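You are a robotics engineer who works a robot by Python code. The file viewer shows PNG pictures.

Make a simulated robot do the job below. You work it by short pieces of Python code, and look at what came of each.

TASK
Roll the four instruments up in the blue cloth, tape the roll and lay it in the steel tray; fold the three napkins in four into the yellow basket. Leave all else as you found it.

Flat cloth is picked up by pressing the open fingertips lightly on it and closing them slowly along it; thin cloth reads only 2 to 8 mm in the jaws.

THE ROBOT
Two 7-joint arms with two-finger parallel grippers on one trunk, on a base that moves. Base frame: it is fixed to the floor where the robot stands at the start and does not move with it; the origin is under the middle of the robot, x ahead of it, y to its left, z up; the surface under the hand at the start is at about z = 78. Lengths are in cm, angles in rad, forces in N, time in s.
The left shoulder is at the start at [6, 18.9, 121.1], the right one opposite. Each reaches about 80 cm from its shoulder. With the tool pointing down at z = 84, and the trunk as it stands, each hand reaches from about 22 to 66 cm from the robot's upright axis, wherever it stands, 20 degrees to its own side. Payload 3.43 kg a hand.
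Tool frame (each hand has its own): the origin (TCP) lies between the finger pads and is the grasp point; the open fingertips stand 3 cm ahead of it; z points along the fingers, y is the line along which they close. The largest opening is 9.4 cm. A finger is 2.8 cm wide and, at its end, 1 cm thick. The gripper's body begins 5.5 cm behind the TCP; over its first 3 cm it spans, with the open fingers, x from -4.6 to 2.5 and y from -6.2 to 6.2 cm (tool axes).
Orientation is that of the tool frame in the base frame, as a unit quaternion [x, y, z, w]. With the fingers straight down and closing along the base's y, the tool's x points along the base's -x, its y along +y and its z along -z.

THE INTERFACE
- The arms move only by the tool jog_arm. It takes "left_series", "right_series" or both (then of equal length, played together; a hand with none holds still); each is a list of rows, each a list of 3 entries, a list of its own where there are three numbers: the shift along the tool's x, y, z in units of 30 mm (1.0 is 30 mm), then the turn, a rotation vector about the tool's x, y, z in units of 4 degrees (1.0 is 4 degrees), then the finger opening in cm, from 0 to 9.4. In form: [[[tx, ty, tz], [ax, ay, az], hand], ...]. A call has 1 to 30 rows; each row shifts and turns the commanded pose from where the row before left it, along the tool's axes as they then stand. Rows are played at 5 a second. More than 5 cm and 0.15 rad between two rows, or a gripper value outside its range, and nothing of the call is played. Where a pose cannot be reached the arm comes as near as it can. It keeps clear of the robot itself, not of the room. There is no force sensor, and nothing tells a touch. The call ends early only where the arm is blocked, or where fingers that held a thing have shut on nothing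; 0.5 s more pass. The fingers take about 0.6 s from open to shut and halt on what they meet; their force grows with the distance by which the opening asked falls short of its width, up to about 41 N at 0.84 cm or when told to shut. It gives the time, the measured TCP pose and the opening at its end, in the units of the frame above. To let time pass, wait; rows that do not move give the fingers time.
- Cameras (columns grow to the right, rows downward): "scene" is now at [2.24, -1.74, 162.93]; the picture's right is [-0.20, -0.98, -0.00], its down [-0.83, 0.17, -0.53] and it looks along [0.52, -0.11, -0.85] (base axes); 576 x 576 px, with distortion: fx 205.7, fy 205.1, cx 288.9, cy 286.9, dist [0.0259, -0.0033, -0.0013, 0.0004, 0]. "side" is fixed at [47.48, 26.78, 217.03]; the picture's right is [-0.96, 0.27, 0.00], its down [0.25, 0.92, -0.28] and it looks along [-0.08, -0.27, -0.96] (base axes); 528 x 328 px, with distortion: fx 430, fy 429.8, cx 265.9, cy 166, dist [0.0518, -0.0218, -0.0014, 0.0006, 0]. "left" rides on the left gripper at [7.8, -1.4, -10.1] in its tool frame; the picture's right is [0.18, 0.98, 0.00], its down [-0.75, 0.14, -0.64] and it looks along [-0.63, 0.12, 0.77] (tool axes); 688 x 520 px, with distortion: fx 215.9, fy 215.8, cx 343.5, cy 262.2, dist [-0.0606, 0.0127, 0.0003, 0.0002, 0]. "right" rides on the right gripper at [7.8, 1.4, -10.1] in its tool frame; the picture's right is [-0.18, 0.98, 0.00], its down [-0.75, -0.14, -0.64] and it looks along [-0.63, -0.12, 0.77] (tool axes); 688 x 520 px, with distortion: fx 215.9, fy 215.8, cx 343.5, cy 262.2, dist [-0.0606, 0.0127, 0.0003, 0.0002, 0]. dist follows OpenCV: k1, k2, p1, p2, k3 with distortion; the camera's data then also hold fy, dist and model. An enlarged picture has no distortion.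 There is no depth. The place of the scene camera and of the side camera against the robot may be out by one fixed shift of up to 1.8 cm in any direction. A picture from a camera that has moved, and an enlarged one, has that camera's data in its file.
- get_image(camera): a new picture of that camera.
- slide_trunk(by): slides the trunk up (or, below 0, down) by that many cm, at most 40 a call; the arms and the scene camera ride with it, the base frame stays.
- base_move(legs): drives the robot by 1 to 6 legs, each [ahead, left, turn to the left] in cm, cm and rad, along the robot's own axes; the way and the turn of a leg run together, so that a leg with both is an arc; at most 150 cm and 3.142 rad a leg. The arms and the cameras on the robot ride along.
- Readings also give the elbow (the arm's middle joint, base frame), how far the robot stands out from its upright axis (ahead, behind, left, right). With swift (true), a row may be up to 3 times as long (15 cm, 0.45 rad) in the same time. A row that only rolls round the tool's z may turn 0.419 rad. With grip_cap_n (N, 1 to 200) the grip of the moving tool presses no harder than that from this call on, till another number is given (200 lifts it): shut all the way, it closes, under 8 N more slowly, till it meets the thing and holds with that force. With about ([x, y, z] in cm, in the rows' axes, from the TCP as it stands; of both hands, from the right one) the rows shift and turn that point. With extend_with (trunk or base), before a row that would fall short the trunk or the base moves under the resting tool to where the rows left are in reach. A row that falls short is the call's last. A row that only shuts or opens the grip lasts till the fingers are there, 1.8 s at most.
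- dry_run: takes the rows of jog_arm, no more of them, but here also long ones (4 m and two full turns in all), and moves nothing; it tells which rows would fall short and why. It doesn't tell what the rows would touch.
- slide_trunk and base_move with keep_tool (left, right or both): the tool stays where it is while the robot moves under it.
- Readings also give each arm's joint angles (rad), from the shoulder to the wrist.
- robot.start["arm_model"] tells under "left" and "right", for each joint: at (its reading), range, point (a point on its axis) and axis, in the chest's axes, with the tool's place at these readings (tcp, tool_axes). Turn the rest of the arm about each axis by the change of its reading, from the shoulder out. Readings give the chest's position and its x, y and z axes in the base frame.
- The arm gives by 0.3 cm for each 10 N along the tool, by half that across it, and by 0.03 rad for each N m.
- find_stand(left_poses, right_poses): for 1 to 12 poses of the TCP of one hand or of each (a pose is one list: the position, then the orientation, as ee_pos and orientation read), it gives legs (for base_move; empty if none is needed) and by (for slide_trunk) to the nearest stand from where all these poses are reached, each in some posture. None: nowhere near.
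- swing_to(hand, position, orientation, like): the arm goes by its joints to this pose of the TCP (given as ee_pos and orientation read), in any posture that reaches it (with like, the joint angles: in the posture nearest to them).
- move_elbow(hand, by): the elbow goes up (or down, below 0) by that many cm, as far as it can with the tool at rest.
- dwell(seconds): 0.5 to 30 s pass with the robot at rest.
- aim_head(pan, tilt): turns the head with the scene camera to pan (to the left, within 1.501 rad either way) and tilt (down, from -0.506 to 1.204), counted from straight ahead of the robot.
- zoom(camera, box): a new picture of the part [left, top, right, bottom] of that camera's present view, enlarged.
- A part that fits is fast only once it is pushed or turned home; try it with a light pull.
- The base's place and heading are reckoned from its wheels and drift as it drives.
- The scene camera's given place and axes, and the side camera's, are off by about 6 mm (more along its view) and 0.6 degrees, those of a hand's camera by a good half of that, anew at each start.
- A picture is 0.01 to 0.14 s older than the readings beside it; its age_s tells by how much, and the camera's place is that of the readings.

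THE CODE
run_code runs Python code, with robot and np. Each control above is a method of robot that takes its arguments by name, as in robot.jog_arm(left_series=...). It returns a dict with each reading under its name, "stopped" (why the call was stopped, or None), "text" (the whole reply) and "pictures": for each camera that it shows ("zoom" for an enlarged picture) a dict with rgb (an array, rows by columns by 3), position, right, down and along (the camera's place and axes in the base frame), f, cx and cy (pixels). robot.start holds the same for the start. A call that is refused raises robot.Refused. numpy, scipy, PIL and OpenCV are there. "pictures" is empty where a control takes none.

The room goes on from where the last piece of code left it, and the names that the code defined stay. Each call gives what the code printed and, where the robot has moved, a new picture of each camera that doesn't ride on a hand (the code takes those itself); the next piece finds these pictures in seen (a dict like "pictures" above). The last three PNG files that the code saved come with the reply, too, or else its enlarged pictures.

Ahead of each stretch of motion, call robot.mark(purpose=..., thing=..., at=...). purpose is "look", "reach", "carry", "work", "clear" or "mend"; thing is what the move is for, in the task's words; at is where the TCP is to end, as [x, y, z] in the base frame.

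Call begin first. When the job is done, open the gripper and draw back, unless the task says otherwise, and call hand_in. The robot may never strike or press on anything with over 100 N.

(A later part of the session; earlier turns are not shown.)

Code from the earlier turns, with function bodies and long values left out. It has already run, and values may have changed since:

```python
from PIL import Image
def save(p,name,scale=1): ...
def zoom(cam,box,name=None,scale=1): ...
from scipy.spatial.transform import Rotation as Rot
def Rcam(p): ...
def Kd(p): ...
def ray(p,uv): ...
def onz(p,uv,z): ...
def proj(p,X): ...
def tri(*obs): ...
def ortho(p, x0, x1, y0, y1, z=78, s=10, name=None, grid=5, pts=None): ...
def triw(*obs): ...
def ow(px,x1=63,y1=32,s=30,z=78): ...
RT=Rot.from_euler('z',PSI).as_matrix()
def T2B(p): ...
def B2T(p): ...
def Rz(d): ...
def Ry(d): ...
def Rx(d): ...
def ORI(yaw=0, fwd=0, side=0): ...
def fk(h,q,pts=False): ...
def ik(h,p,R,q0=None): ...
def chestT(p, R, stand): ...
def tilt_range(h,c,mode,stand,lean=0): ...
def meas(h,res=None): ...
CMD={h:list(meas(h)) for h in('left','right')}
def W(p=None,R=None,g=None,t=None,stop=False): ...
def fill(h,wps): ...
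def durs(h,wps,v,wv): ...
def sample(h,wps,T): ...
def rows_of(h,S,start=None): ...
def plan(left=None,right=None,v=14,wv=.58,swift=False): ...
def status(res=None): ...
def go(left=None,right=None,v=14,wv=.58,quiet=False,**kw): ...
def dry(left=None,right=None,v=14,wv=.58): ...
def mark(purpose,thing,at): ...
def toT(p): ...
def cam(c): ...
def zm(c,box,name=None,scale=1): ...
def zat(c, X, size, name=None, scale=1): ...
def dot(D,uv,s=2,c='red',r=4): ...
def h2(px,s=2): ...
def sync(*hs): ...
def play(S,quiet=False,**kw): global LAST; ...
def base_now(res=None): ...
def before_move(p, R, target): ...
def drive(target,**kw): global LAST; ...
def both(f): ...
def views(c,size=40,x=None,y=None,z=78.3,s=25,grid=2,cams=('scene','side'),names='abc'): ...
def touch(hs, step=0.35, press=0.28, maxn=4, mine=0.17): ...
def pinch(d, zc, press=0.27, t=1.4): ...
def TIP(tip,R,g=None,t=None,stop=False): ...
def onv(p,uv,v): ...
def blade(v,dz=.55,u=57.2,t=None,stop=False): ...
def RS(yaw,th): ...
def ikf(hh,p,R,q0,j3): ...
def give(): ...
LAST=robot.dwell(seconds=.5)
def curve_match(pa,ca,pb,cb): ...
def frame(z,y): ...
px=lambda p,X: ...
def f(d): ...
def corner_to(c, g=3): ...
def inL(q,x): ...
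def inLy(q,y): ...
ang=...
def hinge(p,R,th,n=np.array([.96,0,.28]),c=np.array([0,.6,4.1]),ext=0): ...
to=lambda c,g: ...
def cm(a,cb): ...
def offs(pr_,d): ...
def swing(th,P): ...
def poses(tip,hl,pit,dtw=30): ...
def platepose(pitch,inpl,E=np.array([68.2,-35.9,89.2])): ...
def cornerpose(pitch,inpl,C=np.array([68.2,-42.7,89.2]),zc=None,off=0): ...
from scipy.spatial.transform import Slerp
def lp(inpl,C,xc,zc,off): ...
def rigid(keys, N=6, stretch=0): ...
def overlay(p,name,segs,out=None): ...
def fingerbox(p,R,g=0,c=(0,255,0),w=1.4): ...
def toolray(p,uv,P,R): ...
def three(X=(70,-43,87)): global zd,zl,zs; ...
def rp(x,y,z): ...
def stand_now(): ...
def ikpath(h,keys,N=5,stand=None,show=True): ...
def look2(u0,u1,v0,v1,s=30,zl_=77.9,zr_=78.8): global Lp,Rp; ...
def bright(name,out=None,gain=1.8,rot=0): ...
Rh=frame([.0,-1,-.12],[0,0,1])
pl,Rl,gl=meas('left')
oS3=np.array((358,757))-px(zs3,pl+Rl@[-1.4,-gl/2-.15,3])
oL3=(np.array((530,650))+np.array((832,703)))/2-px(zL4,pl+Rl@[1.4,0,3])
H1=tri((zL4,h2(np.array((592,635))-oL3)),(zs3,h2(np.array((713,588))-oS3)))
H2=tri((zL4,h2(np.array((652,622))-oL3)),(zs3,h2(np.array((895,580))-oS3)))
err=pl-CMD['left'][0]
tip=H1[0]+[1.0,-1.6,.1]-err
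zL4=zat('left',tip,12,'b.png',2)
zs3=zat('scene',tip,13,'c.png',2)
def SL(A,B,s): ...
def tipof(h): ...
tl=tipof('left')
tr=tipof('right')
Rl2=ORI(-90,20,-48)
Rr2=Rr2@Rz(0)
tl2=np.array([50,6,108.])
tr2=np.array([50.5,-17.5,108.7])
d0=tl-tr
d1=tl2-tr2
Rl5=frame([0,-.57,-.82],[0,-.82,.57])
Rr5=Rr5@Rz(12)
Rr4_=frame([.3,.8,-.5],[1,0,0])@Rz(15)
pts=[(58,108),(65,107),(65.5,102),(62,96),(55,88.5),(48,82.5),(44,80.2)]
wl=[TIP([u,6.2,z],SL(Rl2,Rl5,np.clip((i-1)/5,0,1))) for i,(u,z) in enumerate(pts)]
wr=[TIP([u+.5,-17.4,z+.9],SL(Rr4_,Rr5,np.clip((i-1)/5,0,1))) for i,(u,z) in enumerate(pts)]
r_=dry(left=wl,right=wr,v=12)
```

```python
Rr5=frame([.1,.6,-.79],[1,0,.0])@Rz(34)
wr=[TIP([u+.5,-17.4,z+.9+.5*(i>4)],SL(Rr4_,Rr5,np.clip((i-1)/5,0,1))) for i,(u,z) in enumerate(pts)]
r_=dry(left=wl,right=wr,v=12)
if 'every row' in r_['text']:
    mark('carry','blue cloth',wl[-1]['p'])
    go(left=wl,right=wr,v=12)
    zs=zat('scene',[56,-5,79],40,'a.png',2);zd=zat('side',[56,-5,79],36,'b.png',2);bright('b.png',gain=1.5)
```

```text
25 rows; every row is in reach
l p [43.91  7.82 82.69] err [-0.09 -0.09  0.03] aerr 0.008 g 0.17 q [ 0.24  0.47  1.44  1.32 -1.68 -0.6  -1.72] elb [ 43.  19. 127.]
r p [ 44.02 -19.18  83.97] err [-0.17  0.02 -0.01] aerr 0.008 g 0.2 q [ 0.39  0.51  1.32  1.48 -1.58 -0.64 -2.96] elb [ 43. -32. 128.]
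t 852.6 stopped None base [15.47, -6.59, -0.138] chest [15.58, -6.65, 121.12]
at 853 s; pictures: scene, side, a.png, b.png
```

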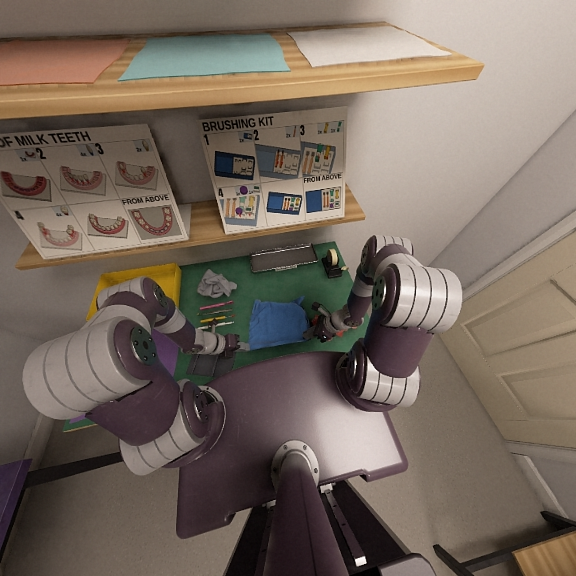

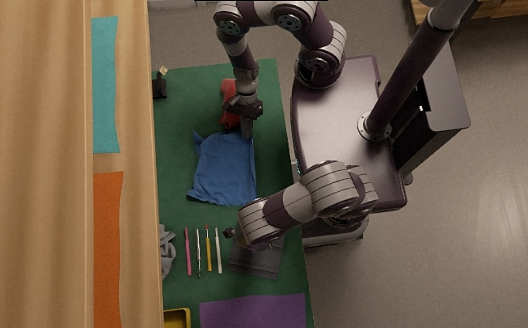

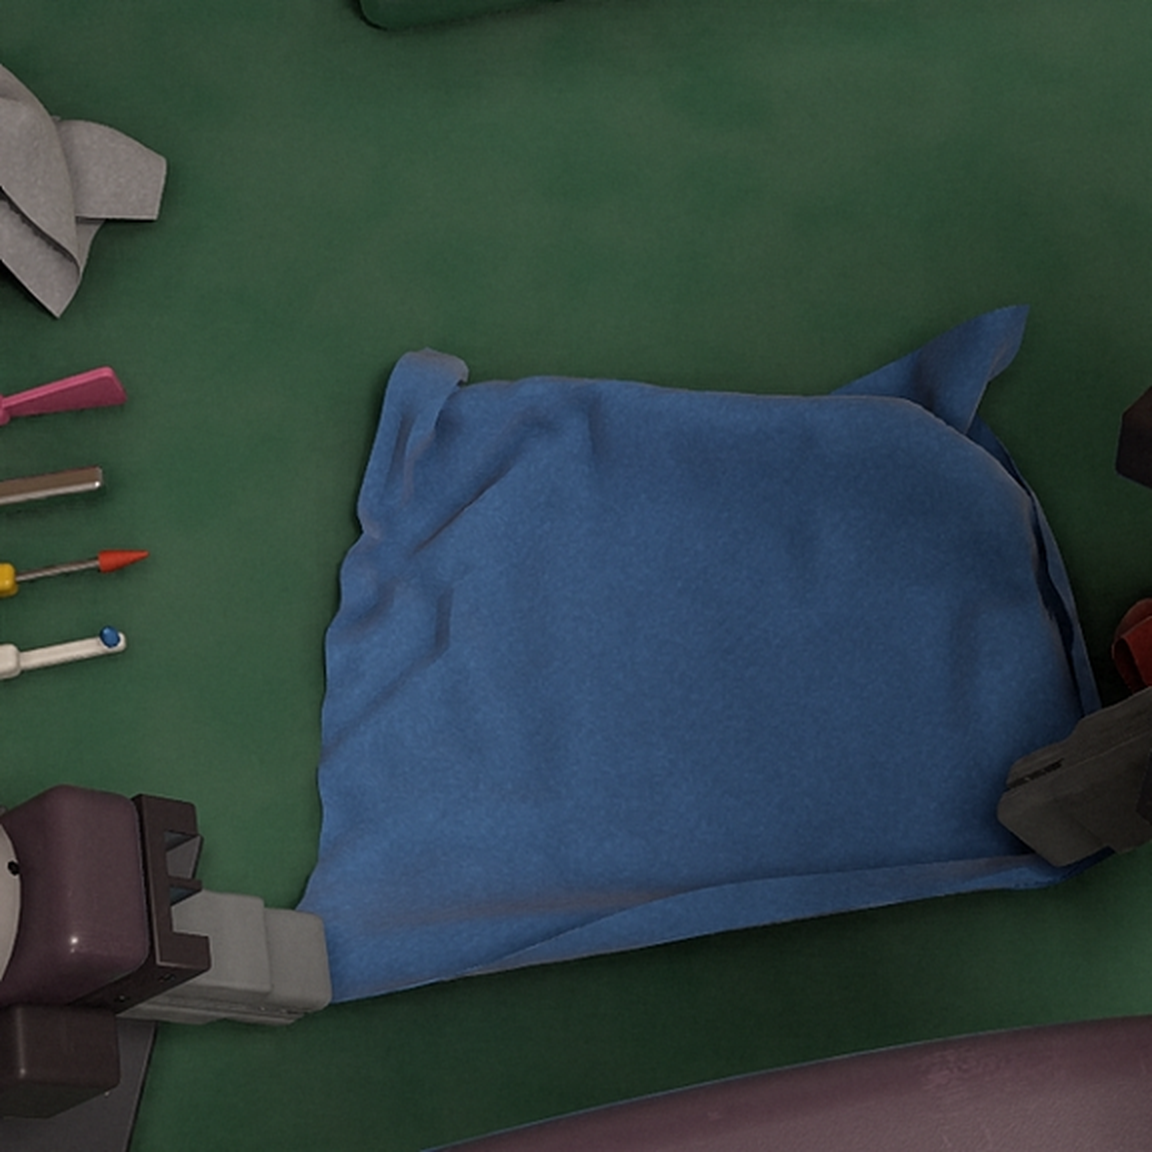

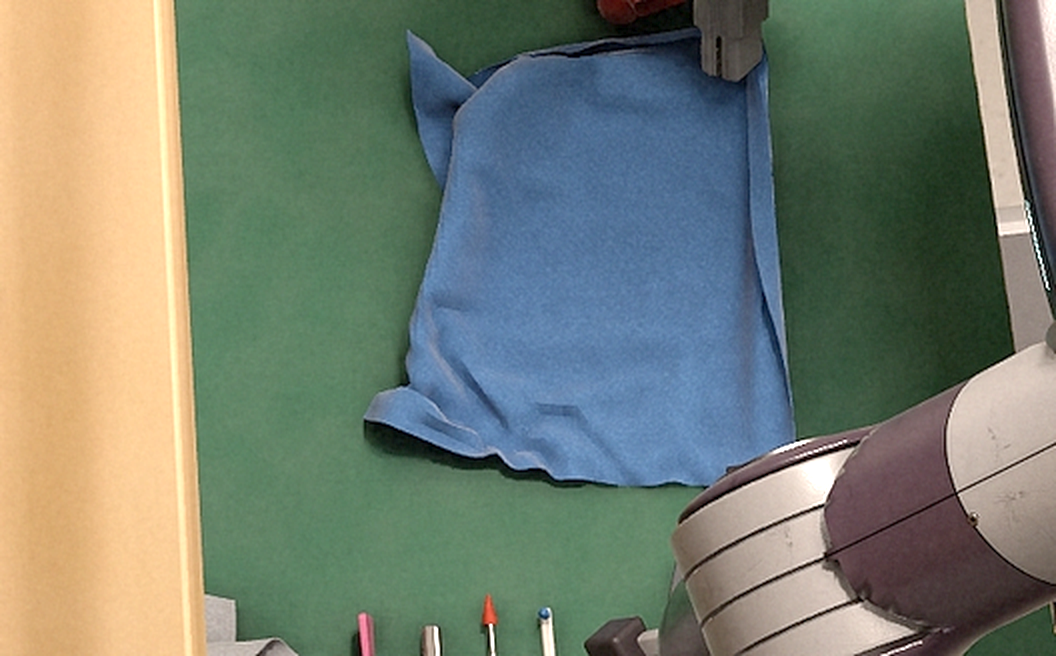

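```python
mark('carry','blue cloth',CMD['left'][0]-[8,0,0])
drive((8.3,-4.4,0.0))
CMD['left'][2]=0;CMD['right'][2]=0
zs=zat('scene',[51,-5,79],40,'a.png',2);zd=zat('side',[51,-5,79],36,'b.png',2);bright('b.png',gain=1.5)
Lp=cam('left');Image.fromarray(Lp['rgb']).resize((1376,1040),Image.LANCZOS).save('c.png')
```

```text
base now [ 8.167 -4.51  -0.   ] None
l p [35.88  7.82 82.63] err [0. 0. 0.] aerr 0.000 g 0.17 q [ 0.24  0.47  1.44  1.31 -1.68 -0.6  -1.72] elb [ 35.  19. 127.]
r p [ 36.12 -19.14  83.99] err [0. 0. 0.] aerr 0.000 g 0.2 q [ 0.39  0.52  1.31  1.48 -1.58 -0.64 -2.95] elb [ 35. -32. 128.]
t 854.2 stopped None base [7.47, -5.59, -0.138] chest [7.67, -5.56, 121.11]
at 854 s; pictures: scene, side, a.png, b.png, c.png
```

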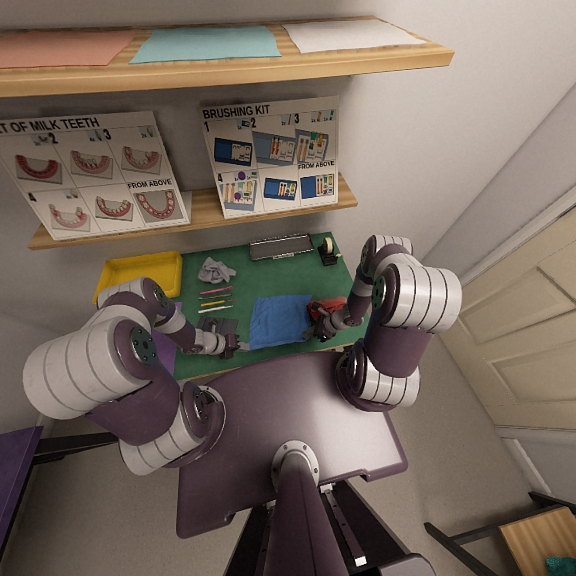

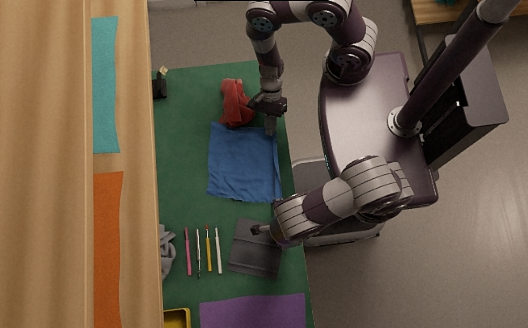

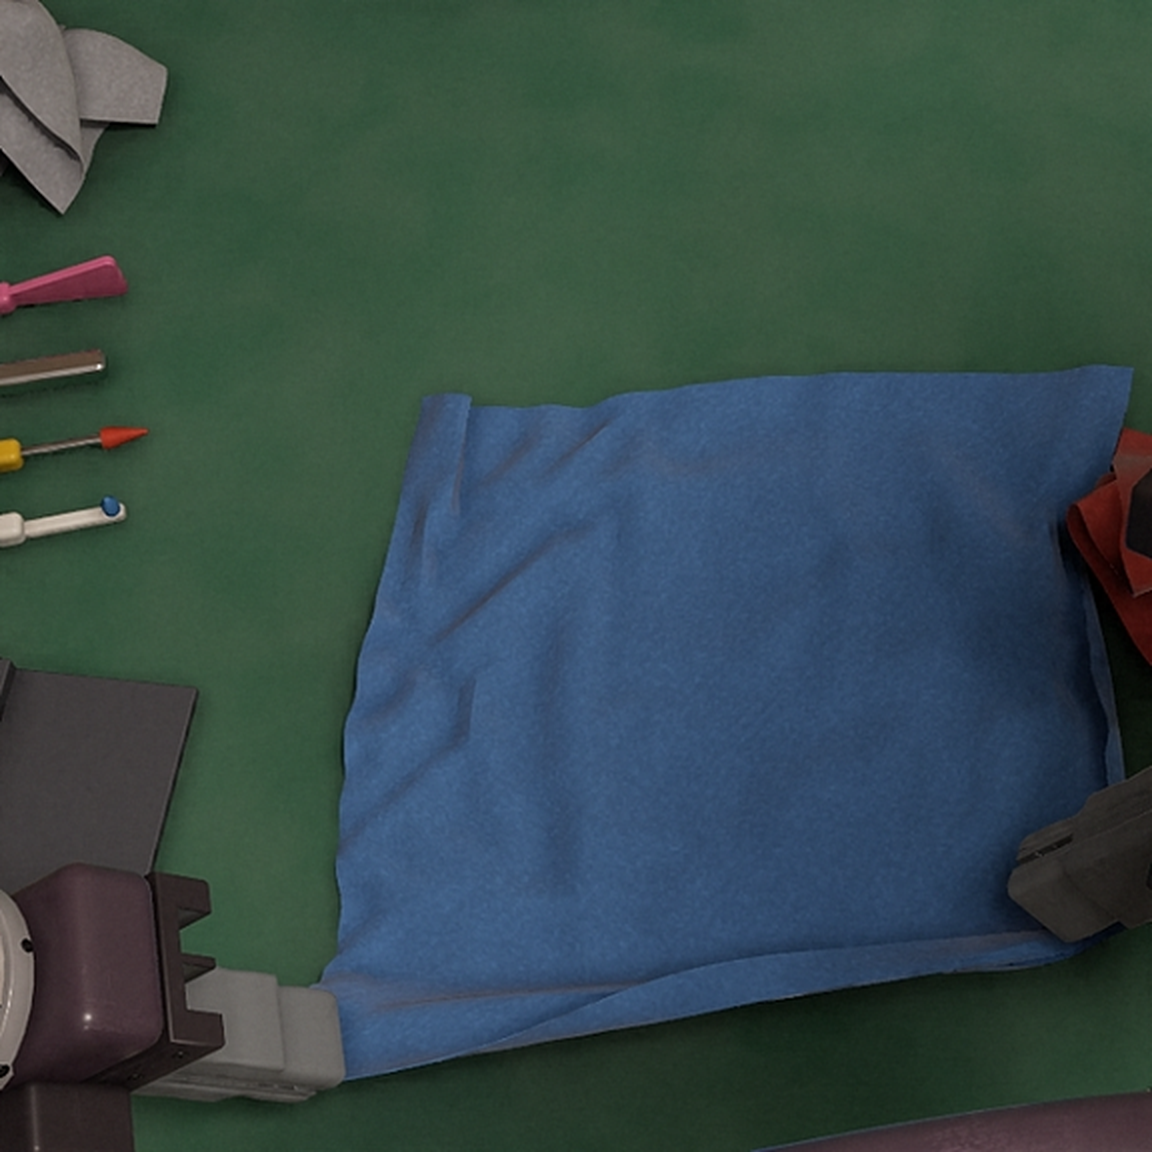

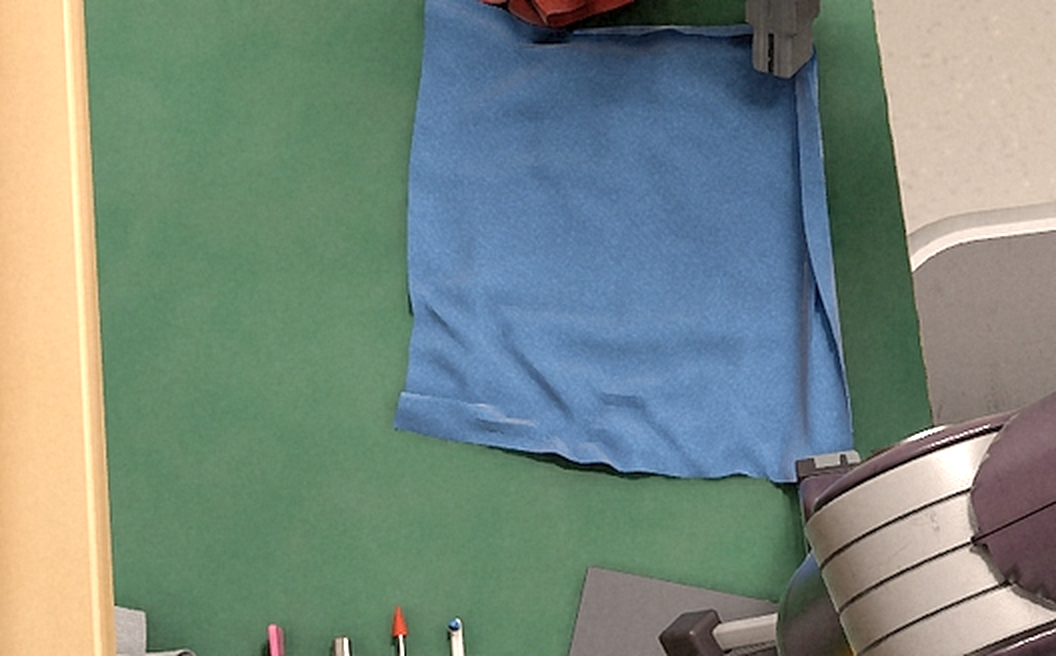

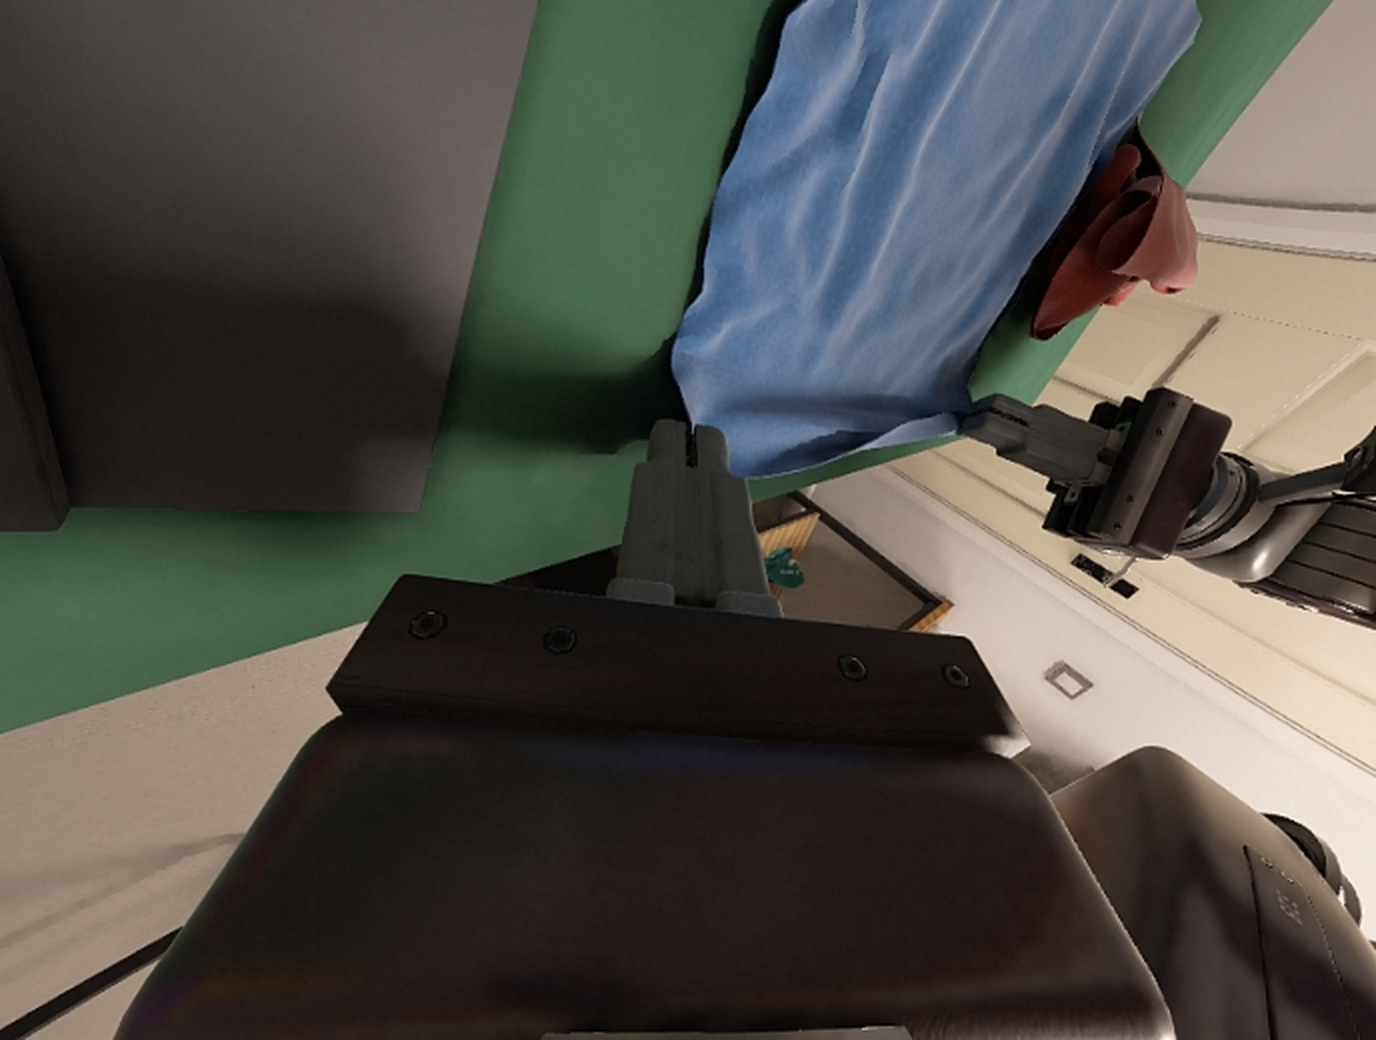

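```python
mark('clear','blue cloth',CMD['left'][0]+[0,5,8])
pl,Rl=CMD['left'][0].copy(),CMD['left'][1];pr,Rr=CMD['right'][0].copy(),CMD['right'][1]
wl=[W(pl+[0,.8,-.5],t=.6,stop=True),W(None,None,1.8,t=.4),W(pl+[0,.8,-.5]-Rl[:,2]*2.5,t=.6),W(pl+[3,4,9],t=.8)]
wr=[W(pr+[0,.6,-1.2],t=.6,stop=True),W(None,None,2.0,t=.4),W(pr+[0,.6,-1.2]-Rr[:,2]*2.5+[0,0,1],t=.6),W(pr+[3,-1,9],t=.8)]
r_=dry(left=wl,right=wr)
def swing(h,p,R,like=None,g=None):
    global LAST
    kw={} if like is None else dict(like=[float(x) for x in like])
    LAST=robot.swing_to(hand=h,position=[float(x) for x in T2B(p)],orientation=[float(x) for x in Rot.from_matrix(RT@R).as_quat()],**kw)
    CMD[h][0]=np.array(p,float);CMD[h][1]=R;status()
if 'every row' in r_['text']:
    go(left=wl,right=wr)
    zs=zat('scene',[49,-7,79],40,'a.png',2)
    for h,p,R,q0 in[('left',[61,18.5,91],ORI(-90),[0,.8,.4,1.3,0,.6,-1.3]),('right',[55,-18,93],ORI(90),[0,.6,.5,1.5,0,.5,-1.5])]:
        print(h,ik(h,*chestT(p,R,stand_now()),np.array(q0)))
```

```text
12 rows; every row is in reach
l p [38.84 11.83 91.65] err [-0.03  0.02  0.02] aerr 0.003 g 1.82 q [ 0.36  0.29  1.14  1.64 -2.02 -0.64 -1.46] elb [ 34.  22. 135.]
r p [ 39.05 -20.07  93.  ] err [-0.07  0.06  0.01] aerr 0.003 g 1.98 q [ 0.38  0.18  1.21  1.68 -1.87 -0.67 -2.58] elb [ 32. -30. 136.]
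t 857.4 stopped None base [7.49, -5.59, -0.138] chest [7.64, -5.55, 121.11]
left (array([ 8.65285505e-02,  9.15487207e-01,  3.91827125e-01,  1.22394848e+00,
       -1.14013437e-03,  6.11932816e-01, -1.65619966e+00]), np.float64(0.00010527494558050072))
right (array([-0.12933714,  0.67897037,  0.52363404,  1.4701931 ,  0.00177754,
        0.4701865 , -1.44300292]), np.float64(2.985307552479858e-05))
at 857 s; pictures: scene, side, a.png
```

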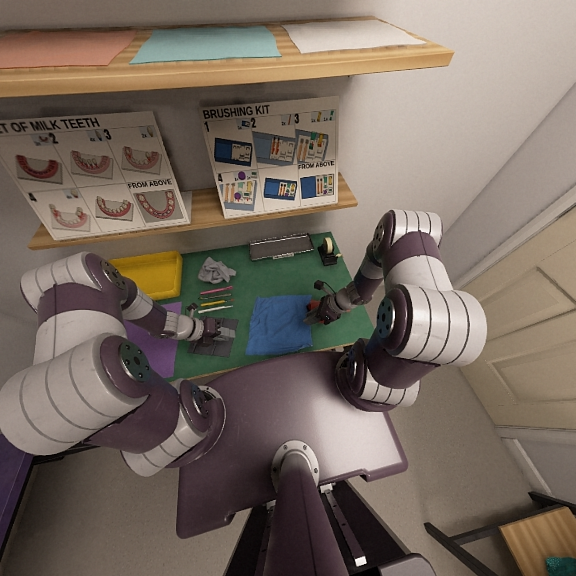

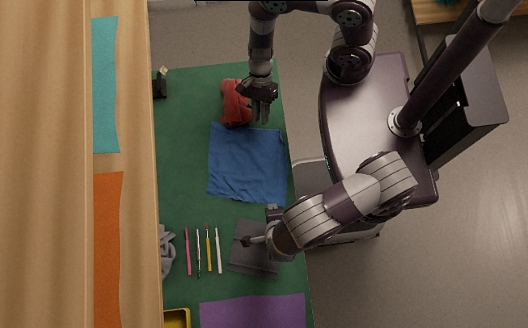

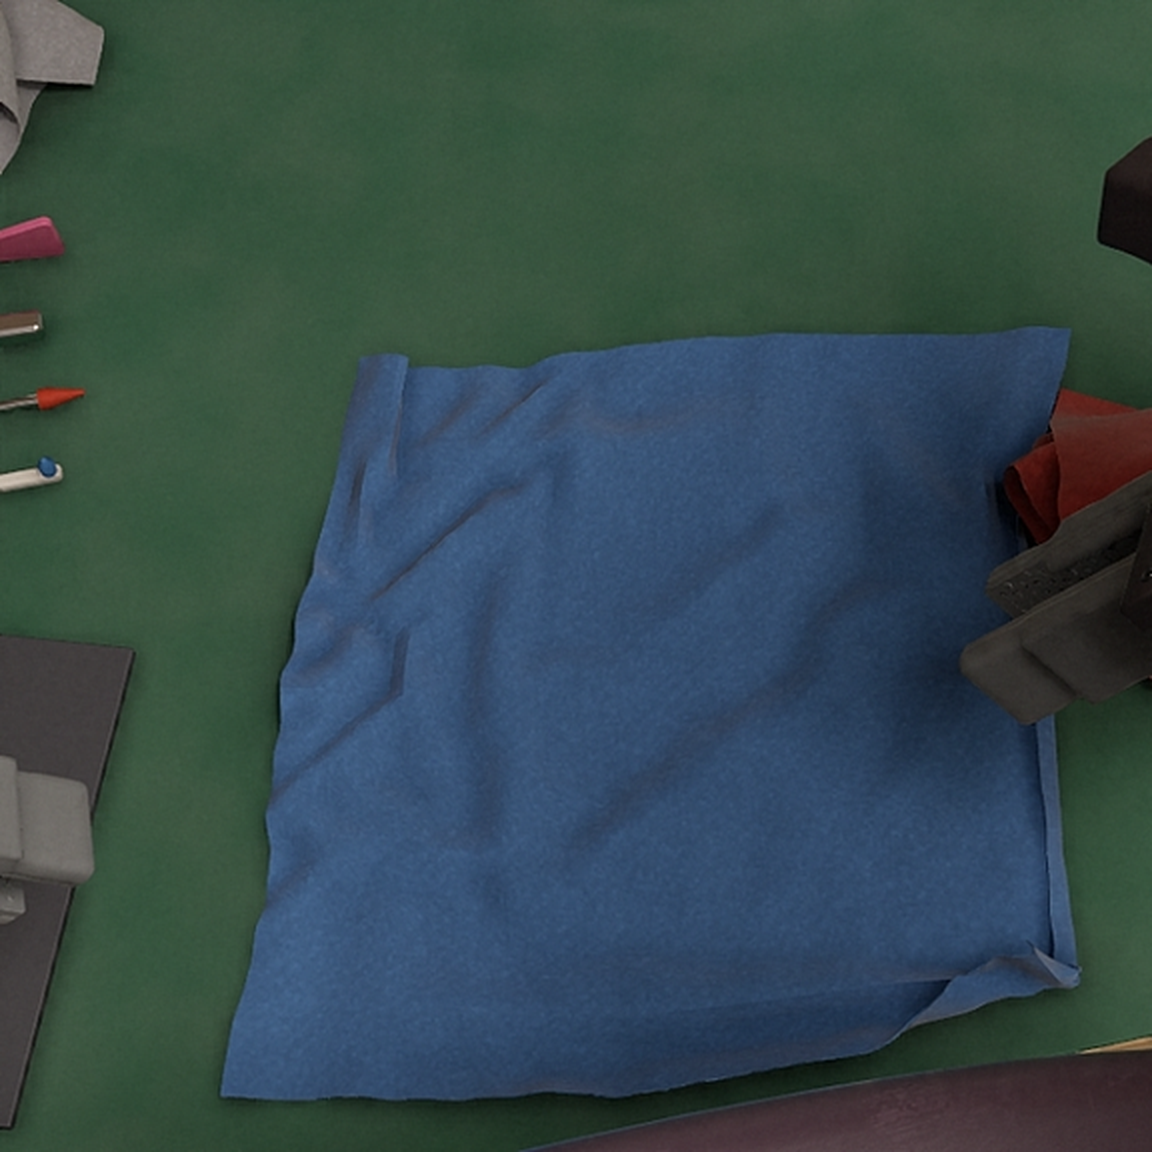

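```python
mark('reach','instruments',[62,18.5,89])
swing('left',[62,18.5,89],ORI(-90),[0.09,.92,.39,1.22,0,.61,-1.66])
mark('reach','blue cloth',[58,-21,92])
swing('right',[58,-21,92],ORI(90),[-.1,.7,.52,1.45,0,.47,-1.45])
Lp=cam('left');Rp=cam('right');S=cam('scene')
ortho(Lp,50,71,8,30,z=78.5,s=45,name='a.png',grid=1)
zs=zat('scene',[47,-7,79],42);ortho(zs,28,66,-27,12,z=78.5,s=28,name='b.png',grid=2)
ortho(Rp,40,66,-27,2,z=78.8,s=34,name='c.png',grid=2)
```

```text
l p [61.96 18.43 89.  ] err [-0.04 -0.07  0.  ] aerr 0.002 g 1.82 q [ 0.08  0.98  0.39  1.16 -0.    0.61 -1.65] elb [ 43.  17. 130.]
r p [ 39.04 -20.09  92.98] err [-0.08  0.04 -0.01] aerr 0.002 g 1.98 q [ 0.38  0.16  1.24  1.66 -1.88 -0.68 -2.56] elb [ 32. -30. 136.]
t 859.9 stopped None base [7.49, -5.6, -0.138] chest [7.75, -5.56, 121.16]
l p [62.04 18.53 89.01] err [0.04 0.03 0.01] aerr 0.002 g 1.82 q [ 0.08  0.96  0.46  1.1   0.    0.62 -1.66] elb [ 43.  17. 130.]
r p [ 58.03 -21.    91.97] err [ 0.03 -0.   -0.03] aerr 0.003 g 1.98 q [-0.05  0.75  0.54  1.32 -0.    0.53 -1.52] elb [ 41. -22. 134.]
t 862.8 stopped None base [7.49, -5.59, -0.138] chest [7.83, -5.53, 121.53]
at 863 s; pictures: scene, side, a.png, b.png, c.png
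```

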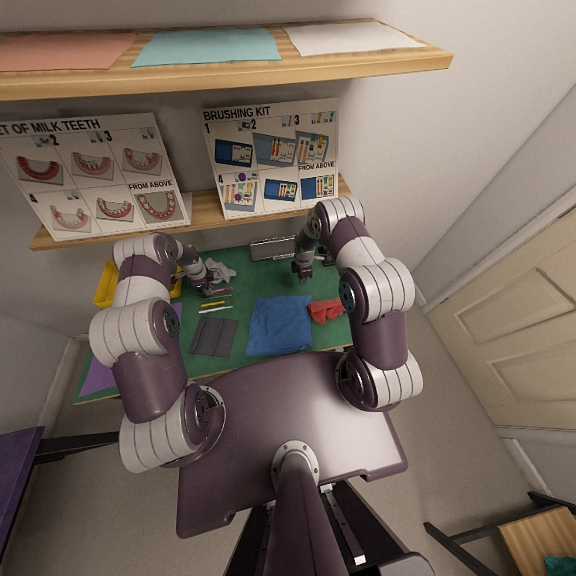

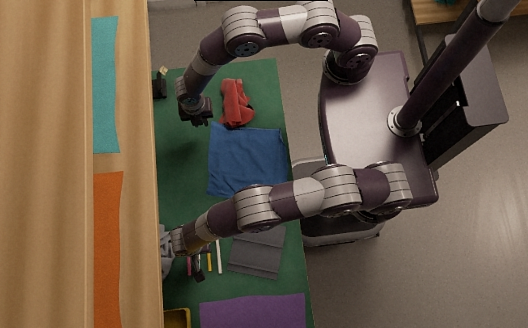

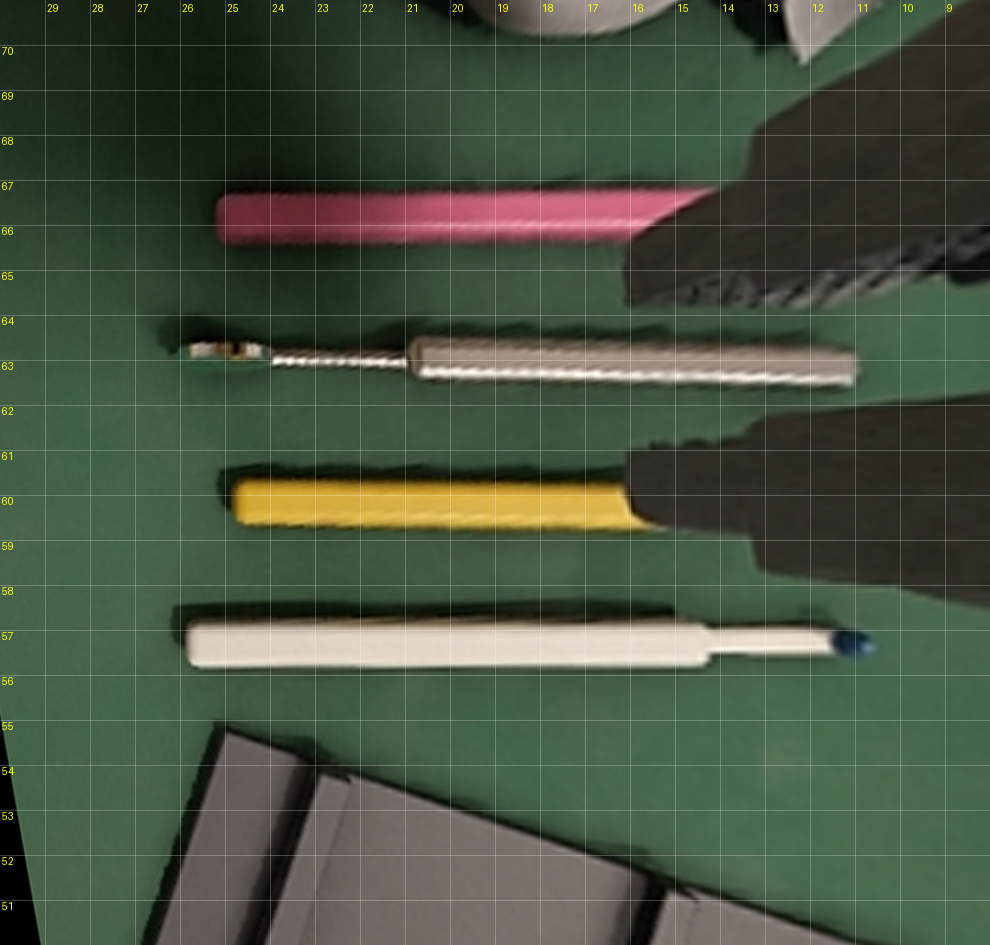

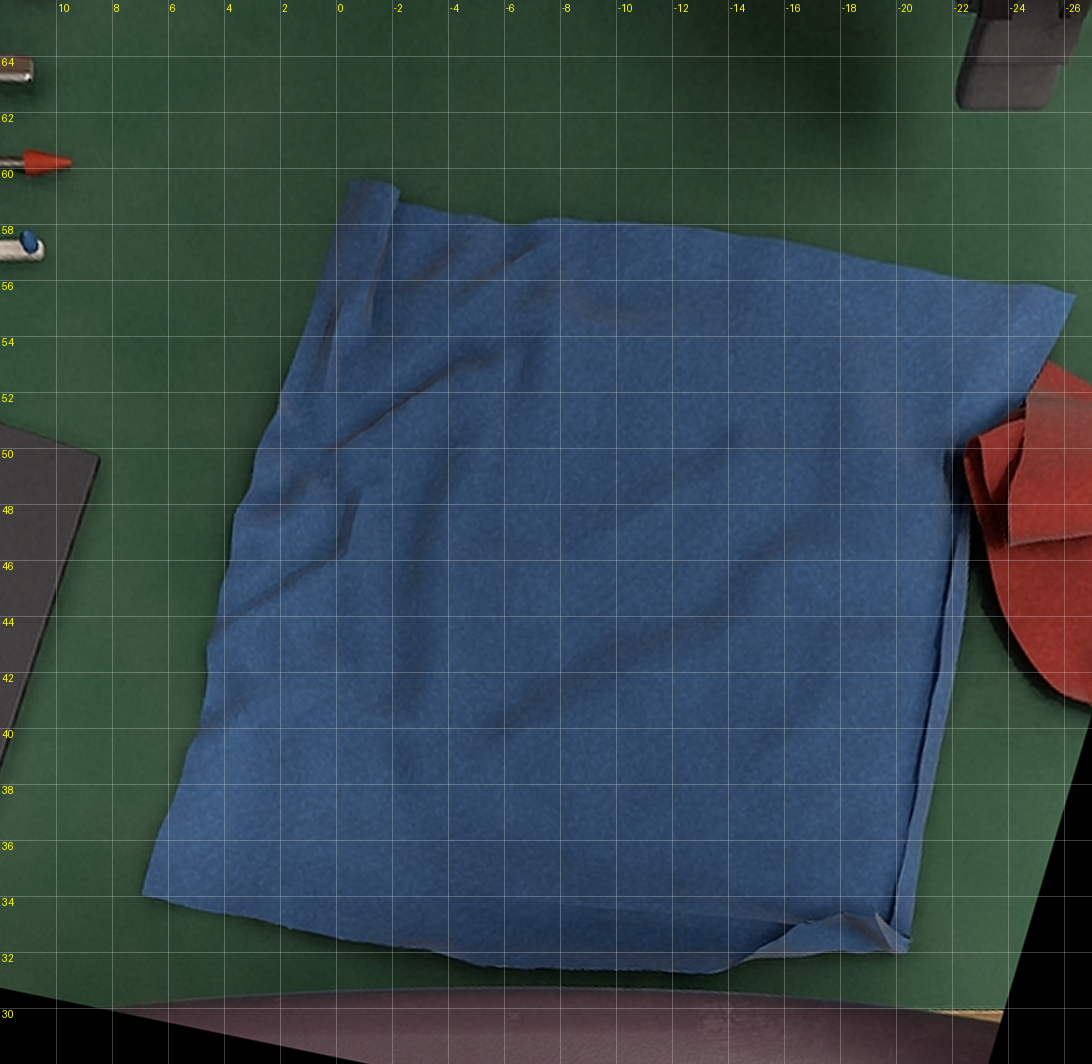

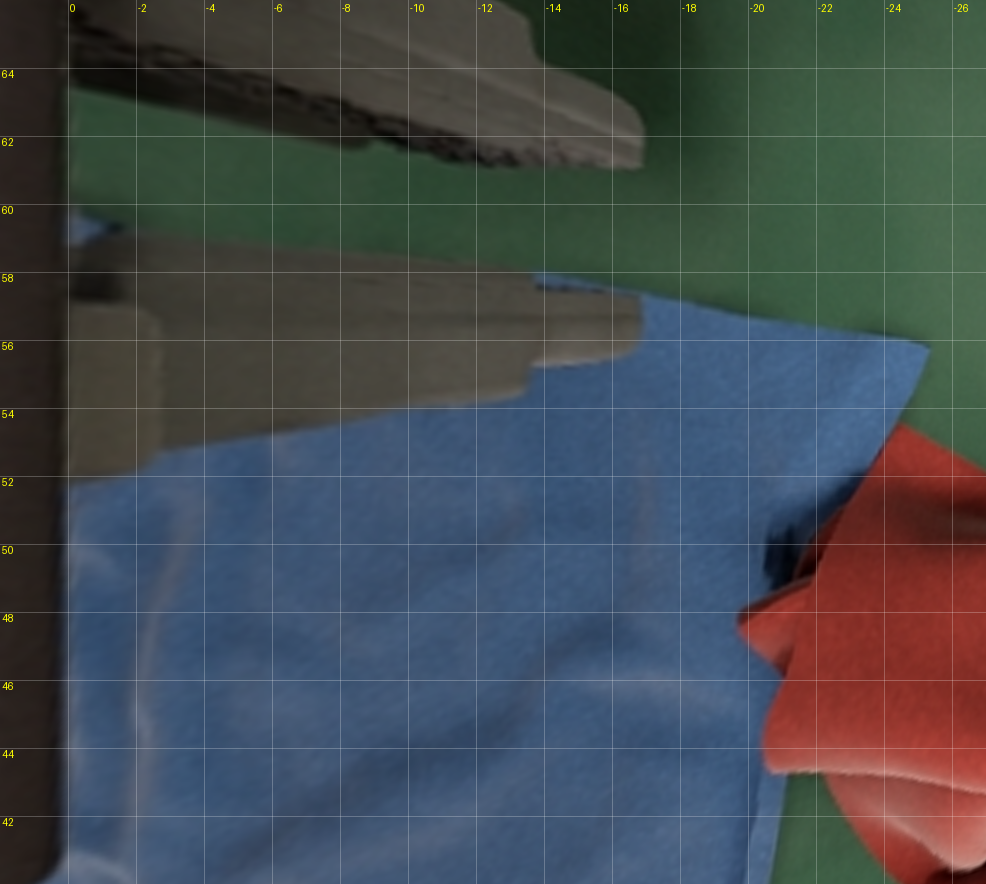

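```python
z0=77.78;vg=18.1
mark('reach','instruments',[62.45,vg,81.05])
def tilted(uc,a,zlow,g=9.4):
    R=ORI(-90,a);return TIP([uc,vg,zlow+(g/2+1)*np.sin(np.radians(abs(a)))],R,g)
w=[tilted(60.3,10,z0+2.8),tilted(60.35,10,z0+.28),tilted(62.5,9,z0+.28),tilted(62.5,0,z0+.25)]
w[0]['t']=1.0;w[1]['t']=.8;w[2]['t']=1.0;w[3]['t']=.6;w[1]['stop']=True;w[2]['stop']=True
go(left=w)
Lp=cam('left');ortho(Lp,54,71,8,30,z=78.5,s=45,name='a.png',grid=1)
```

```text
l p [62.59 18.16 81.  ] err [ 0.09  0.06 -0.03] aerr 0.002 g 9.41 q [ 0.08  1.24  0.36  0.97  0.    0.56 -1.65] elb [ 45.  17. 123.]
r p [ 58.04 -21.01  91.95] err [ 0.04 -0.01 -0.05] aerr 0.005 g 1.98 q [-0.05  0.74  0.55  1.32 -0.    0.53 -1.52] elb [ 41. -22. 134.]
t 866.4 stopped None base [7.49, -5.59, -0.138] chest [7.87, -5.53, 121.5]
at 866 s; pictures: scene, side, a.png
```

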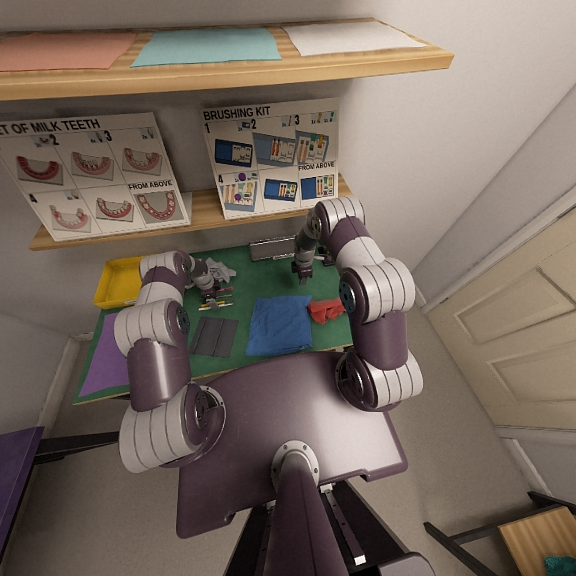

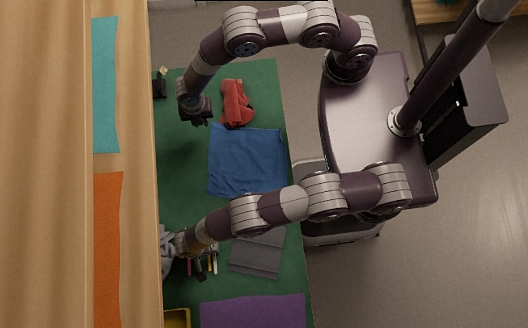

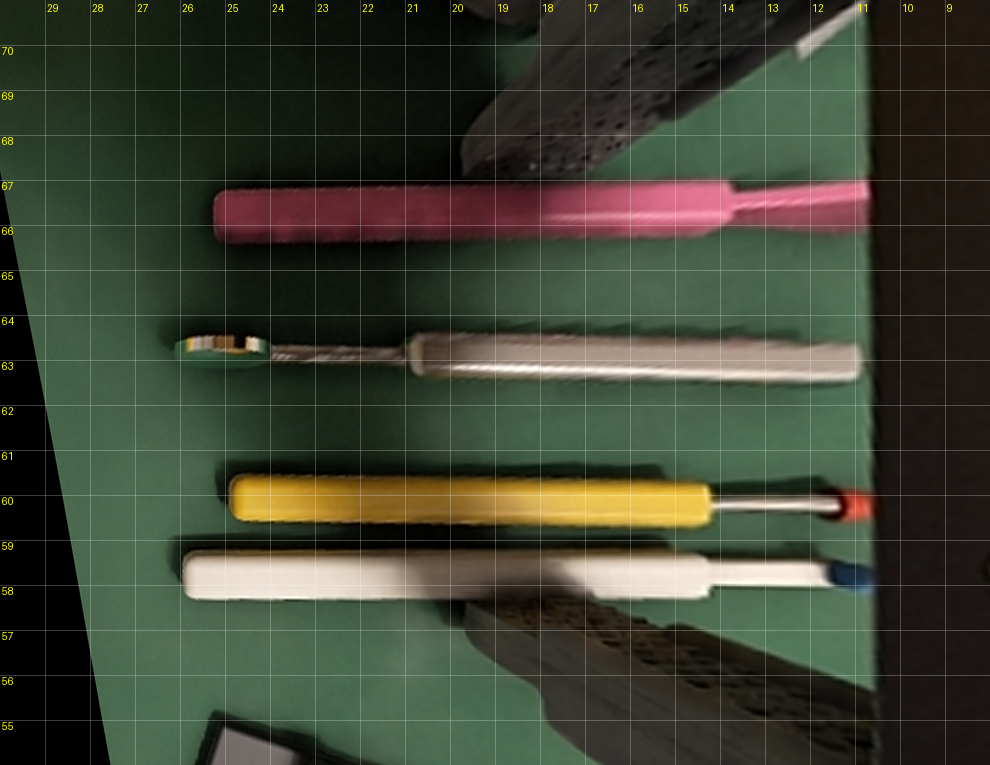

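```python
go(left=[W(g=4.2,t=1.6),W(g=3.0,t=.8),W(t=.6)],grip_cap_n=14)
Lp=cam('left');ortho(Lp,56,69,8,30,z=78.5,s=45,name='a.png',grid=1)
mark('carry','instruments',[50,-9.3,81.3])
if 3.2<LAST['left_grip_width']<4.3:
    go(left=[W(CMD['left'][0]+[0,0,1.2],t=.8)])
    zat('left',[62.5,19,80],12,'b.png',2);zat('scene',[62.5,18,80],22,'c.png',1)
```

```text
l p [62.56 18.14 80.99] err [ 0.06  0.04 -0.04] aerr 0.002 g 4.06 q [ 0.08  1.24  0.36  0.97  0.    0.56 -1.65] elb [ 45.  17. 123.]
r p [ 58.02 -21.02  91.97] err [ 0.02 -0.02 -0.03] aerr 0.002 g 1.98 q [-0.05  0.75  0.55  1.32 -0.    0.53 -1.52] elb [ 41. -22. 134.]
t 886.6 stopped None base [7.49, -5.6, -0.138] chest [7.83, -5.54, 121.5]
l p [62.53 18.15 82.19] err [ 0.03  0.05 -0.04] aerr 0.002 g 4.06 q [ 0.08  1.2   0.37  1.   -0.    0.56 -1.65] elb [ 45.  17. 124.]
r p [ 58.03 -21.01  91.97] err [ 0.03 -0.01 -0.03] aerr 0.005 g 1.98 q [-0.05  0.75  0.55  1.32 -0.    0.53 -1.52] elb [ 41. -22. 134.]
t 887.8 stopped None base [7.49, -5.6, -0.138] chest [7.83, -5.54, 121.5]
at 889 s; pictures: scene, side, a.png, b.png, c.png
```

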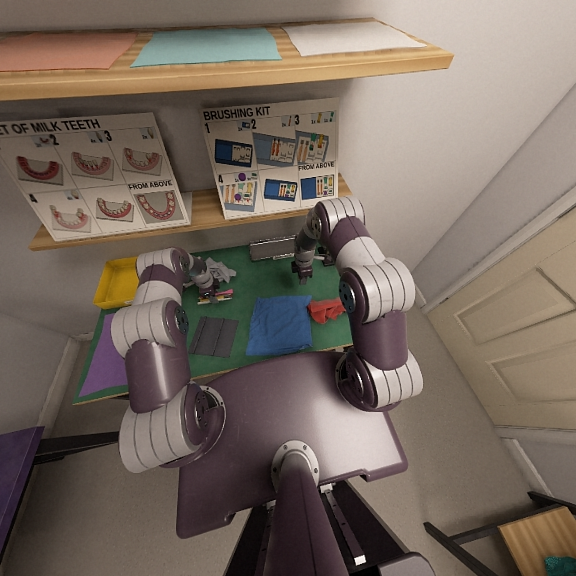

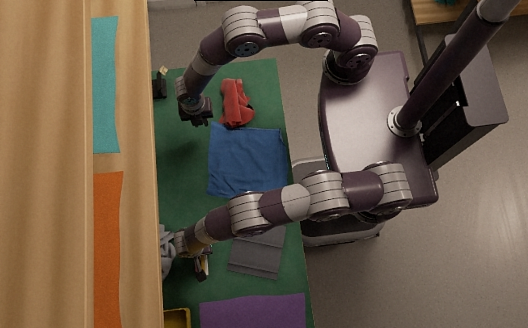

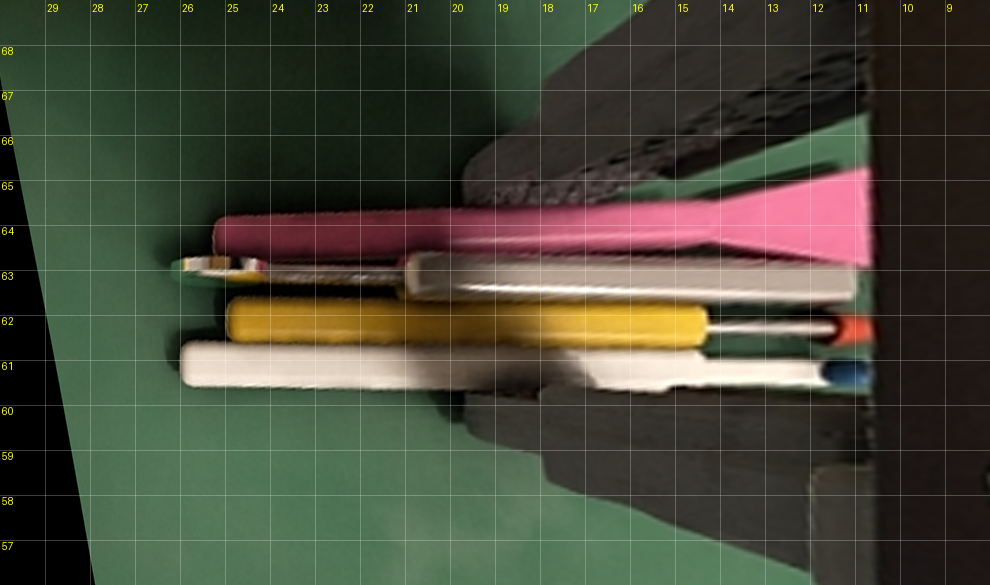

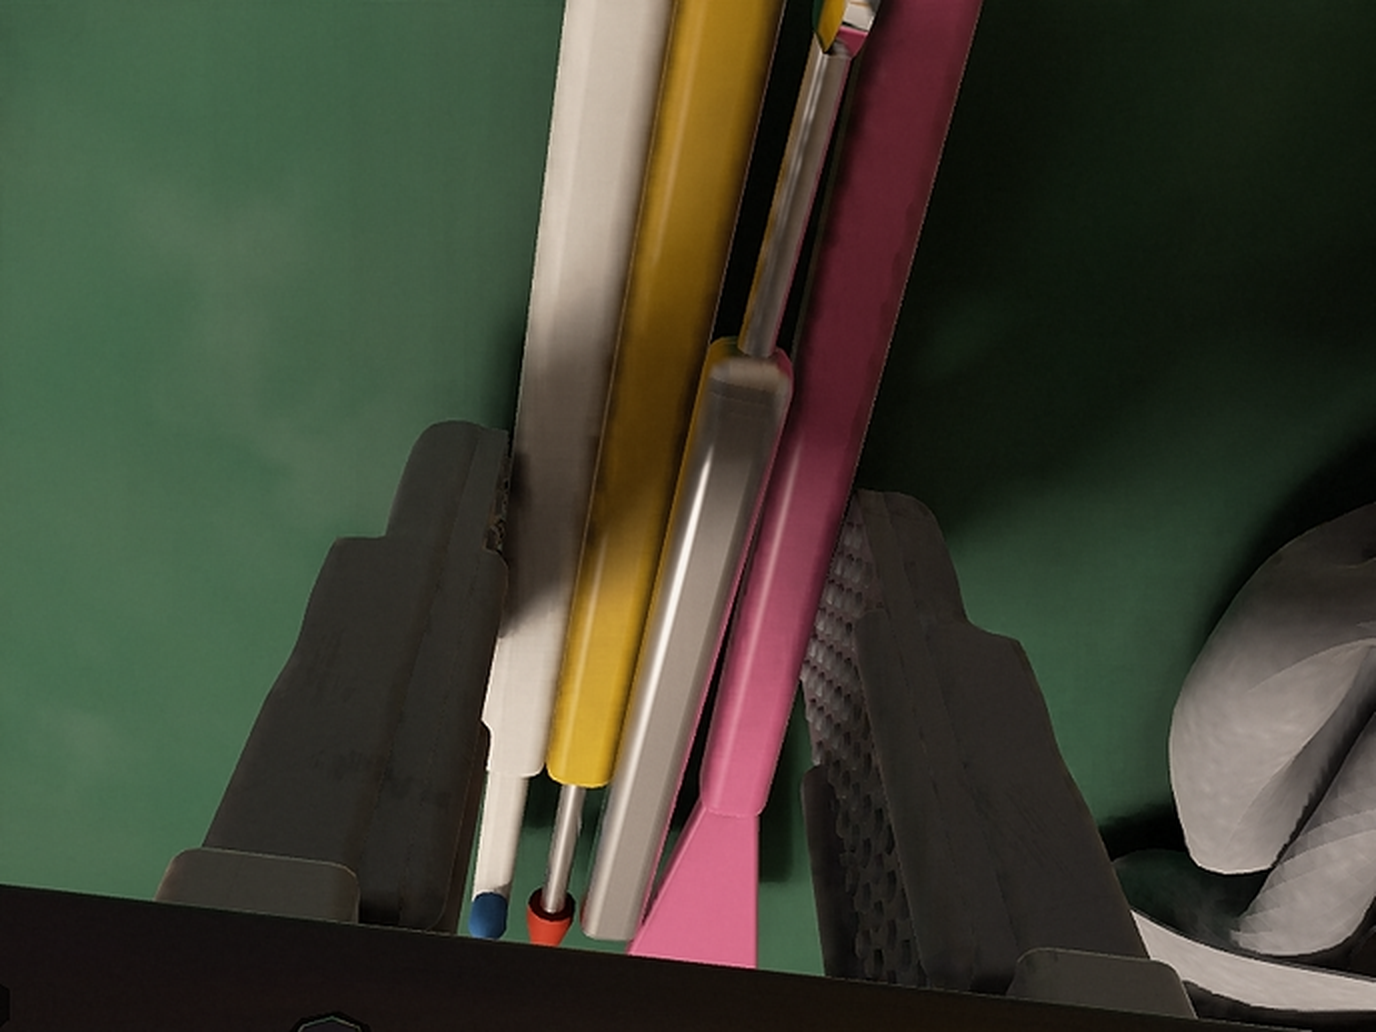

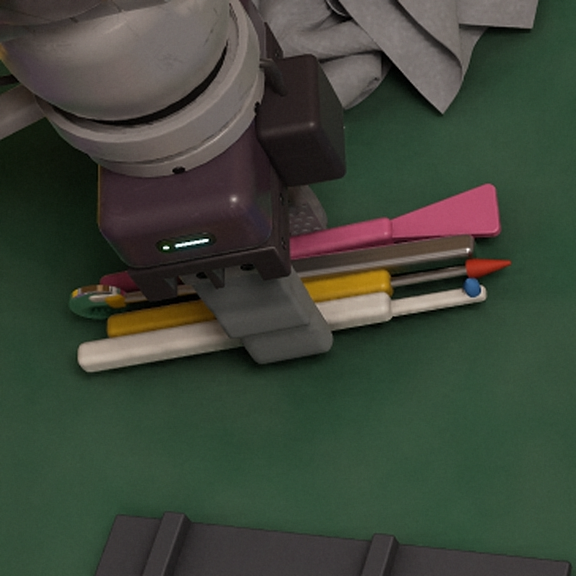

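```python
Rb=ORI(-98)
wl=[W([61,13,83.6],None,t=1.0),W([54.5,0,84.0],ORI(-95),t=1.4),W([50.0,-9.0,83.2],Rb,t=1.2),W([49.8,-9.3,81.45],Rb,t=1.0)]
wr=[W([57.5,-23,92],t=1.0),W([57,-26,92],ORI(85),t=1.4),W(t=1.2),W(t=1.0)]
go(left=wl,right=wr)
Lp=cam('left');ortho(Lp,42,62,-20,6,z=78.6,s=40,name='a.png',grid=1)
Rp=cam('right');Image.fromarray(Rp['rgb']).resize((1376,1040),Image.LANCZOS).save('b.png')
```

```text
l p [49.84 -9.36 81.42] err [ 0.04 -0.06 -0.03] aerr 0.004 g 4.06 q [-0.59  1.05  0.52  1.2   0.    0.36 -1.12] elb [ 39.  -2. 126.]
r p [ 56.95 -25.96  91.95] err [-0.05  0.04 -0.05] aerr 0.008 g 1.98 q [ 0.06  0.71  0.57  1.36  0.01  0.49 -1.56] elb [ 41. -25. 135.]
t 896.4 stopped None base [7.49, -5.6, -0.138] chest [7.77, -5.66, 121.49]
at 897 s; pictures: scene, side, a.png, b.png
```

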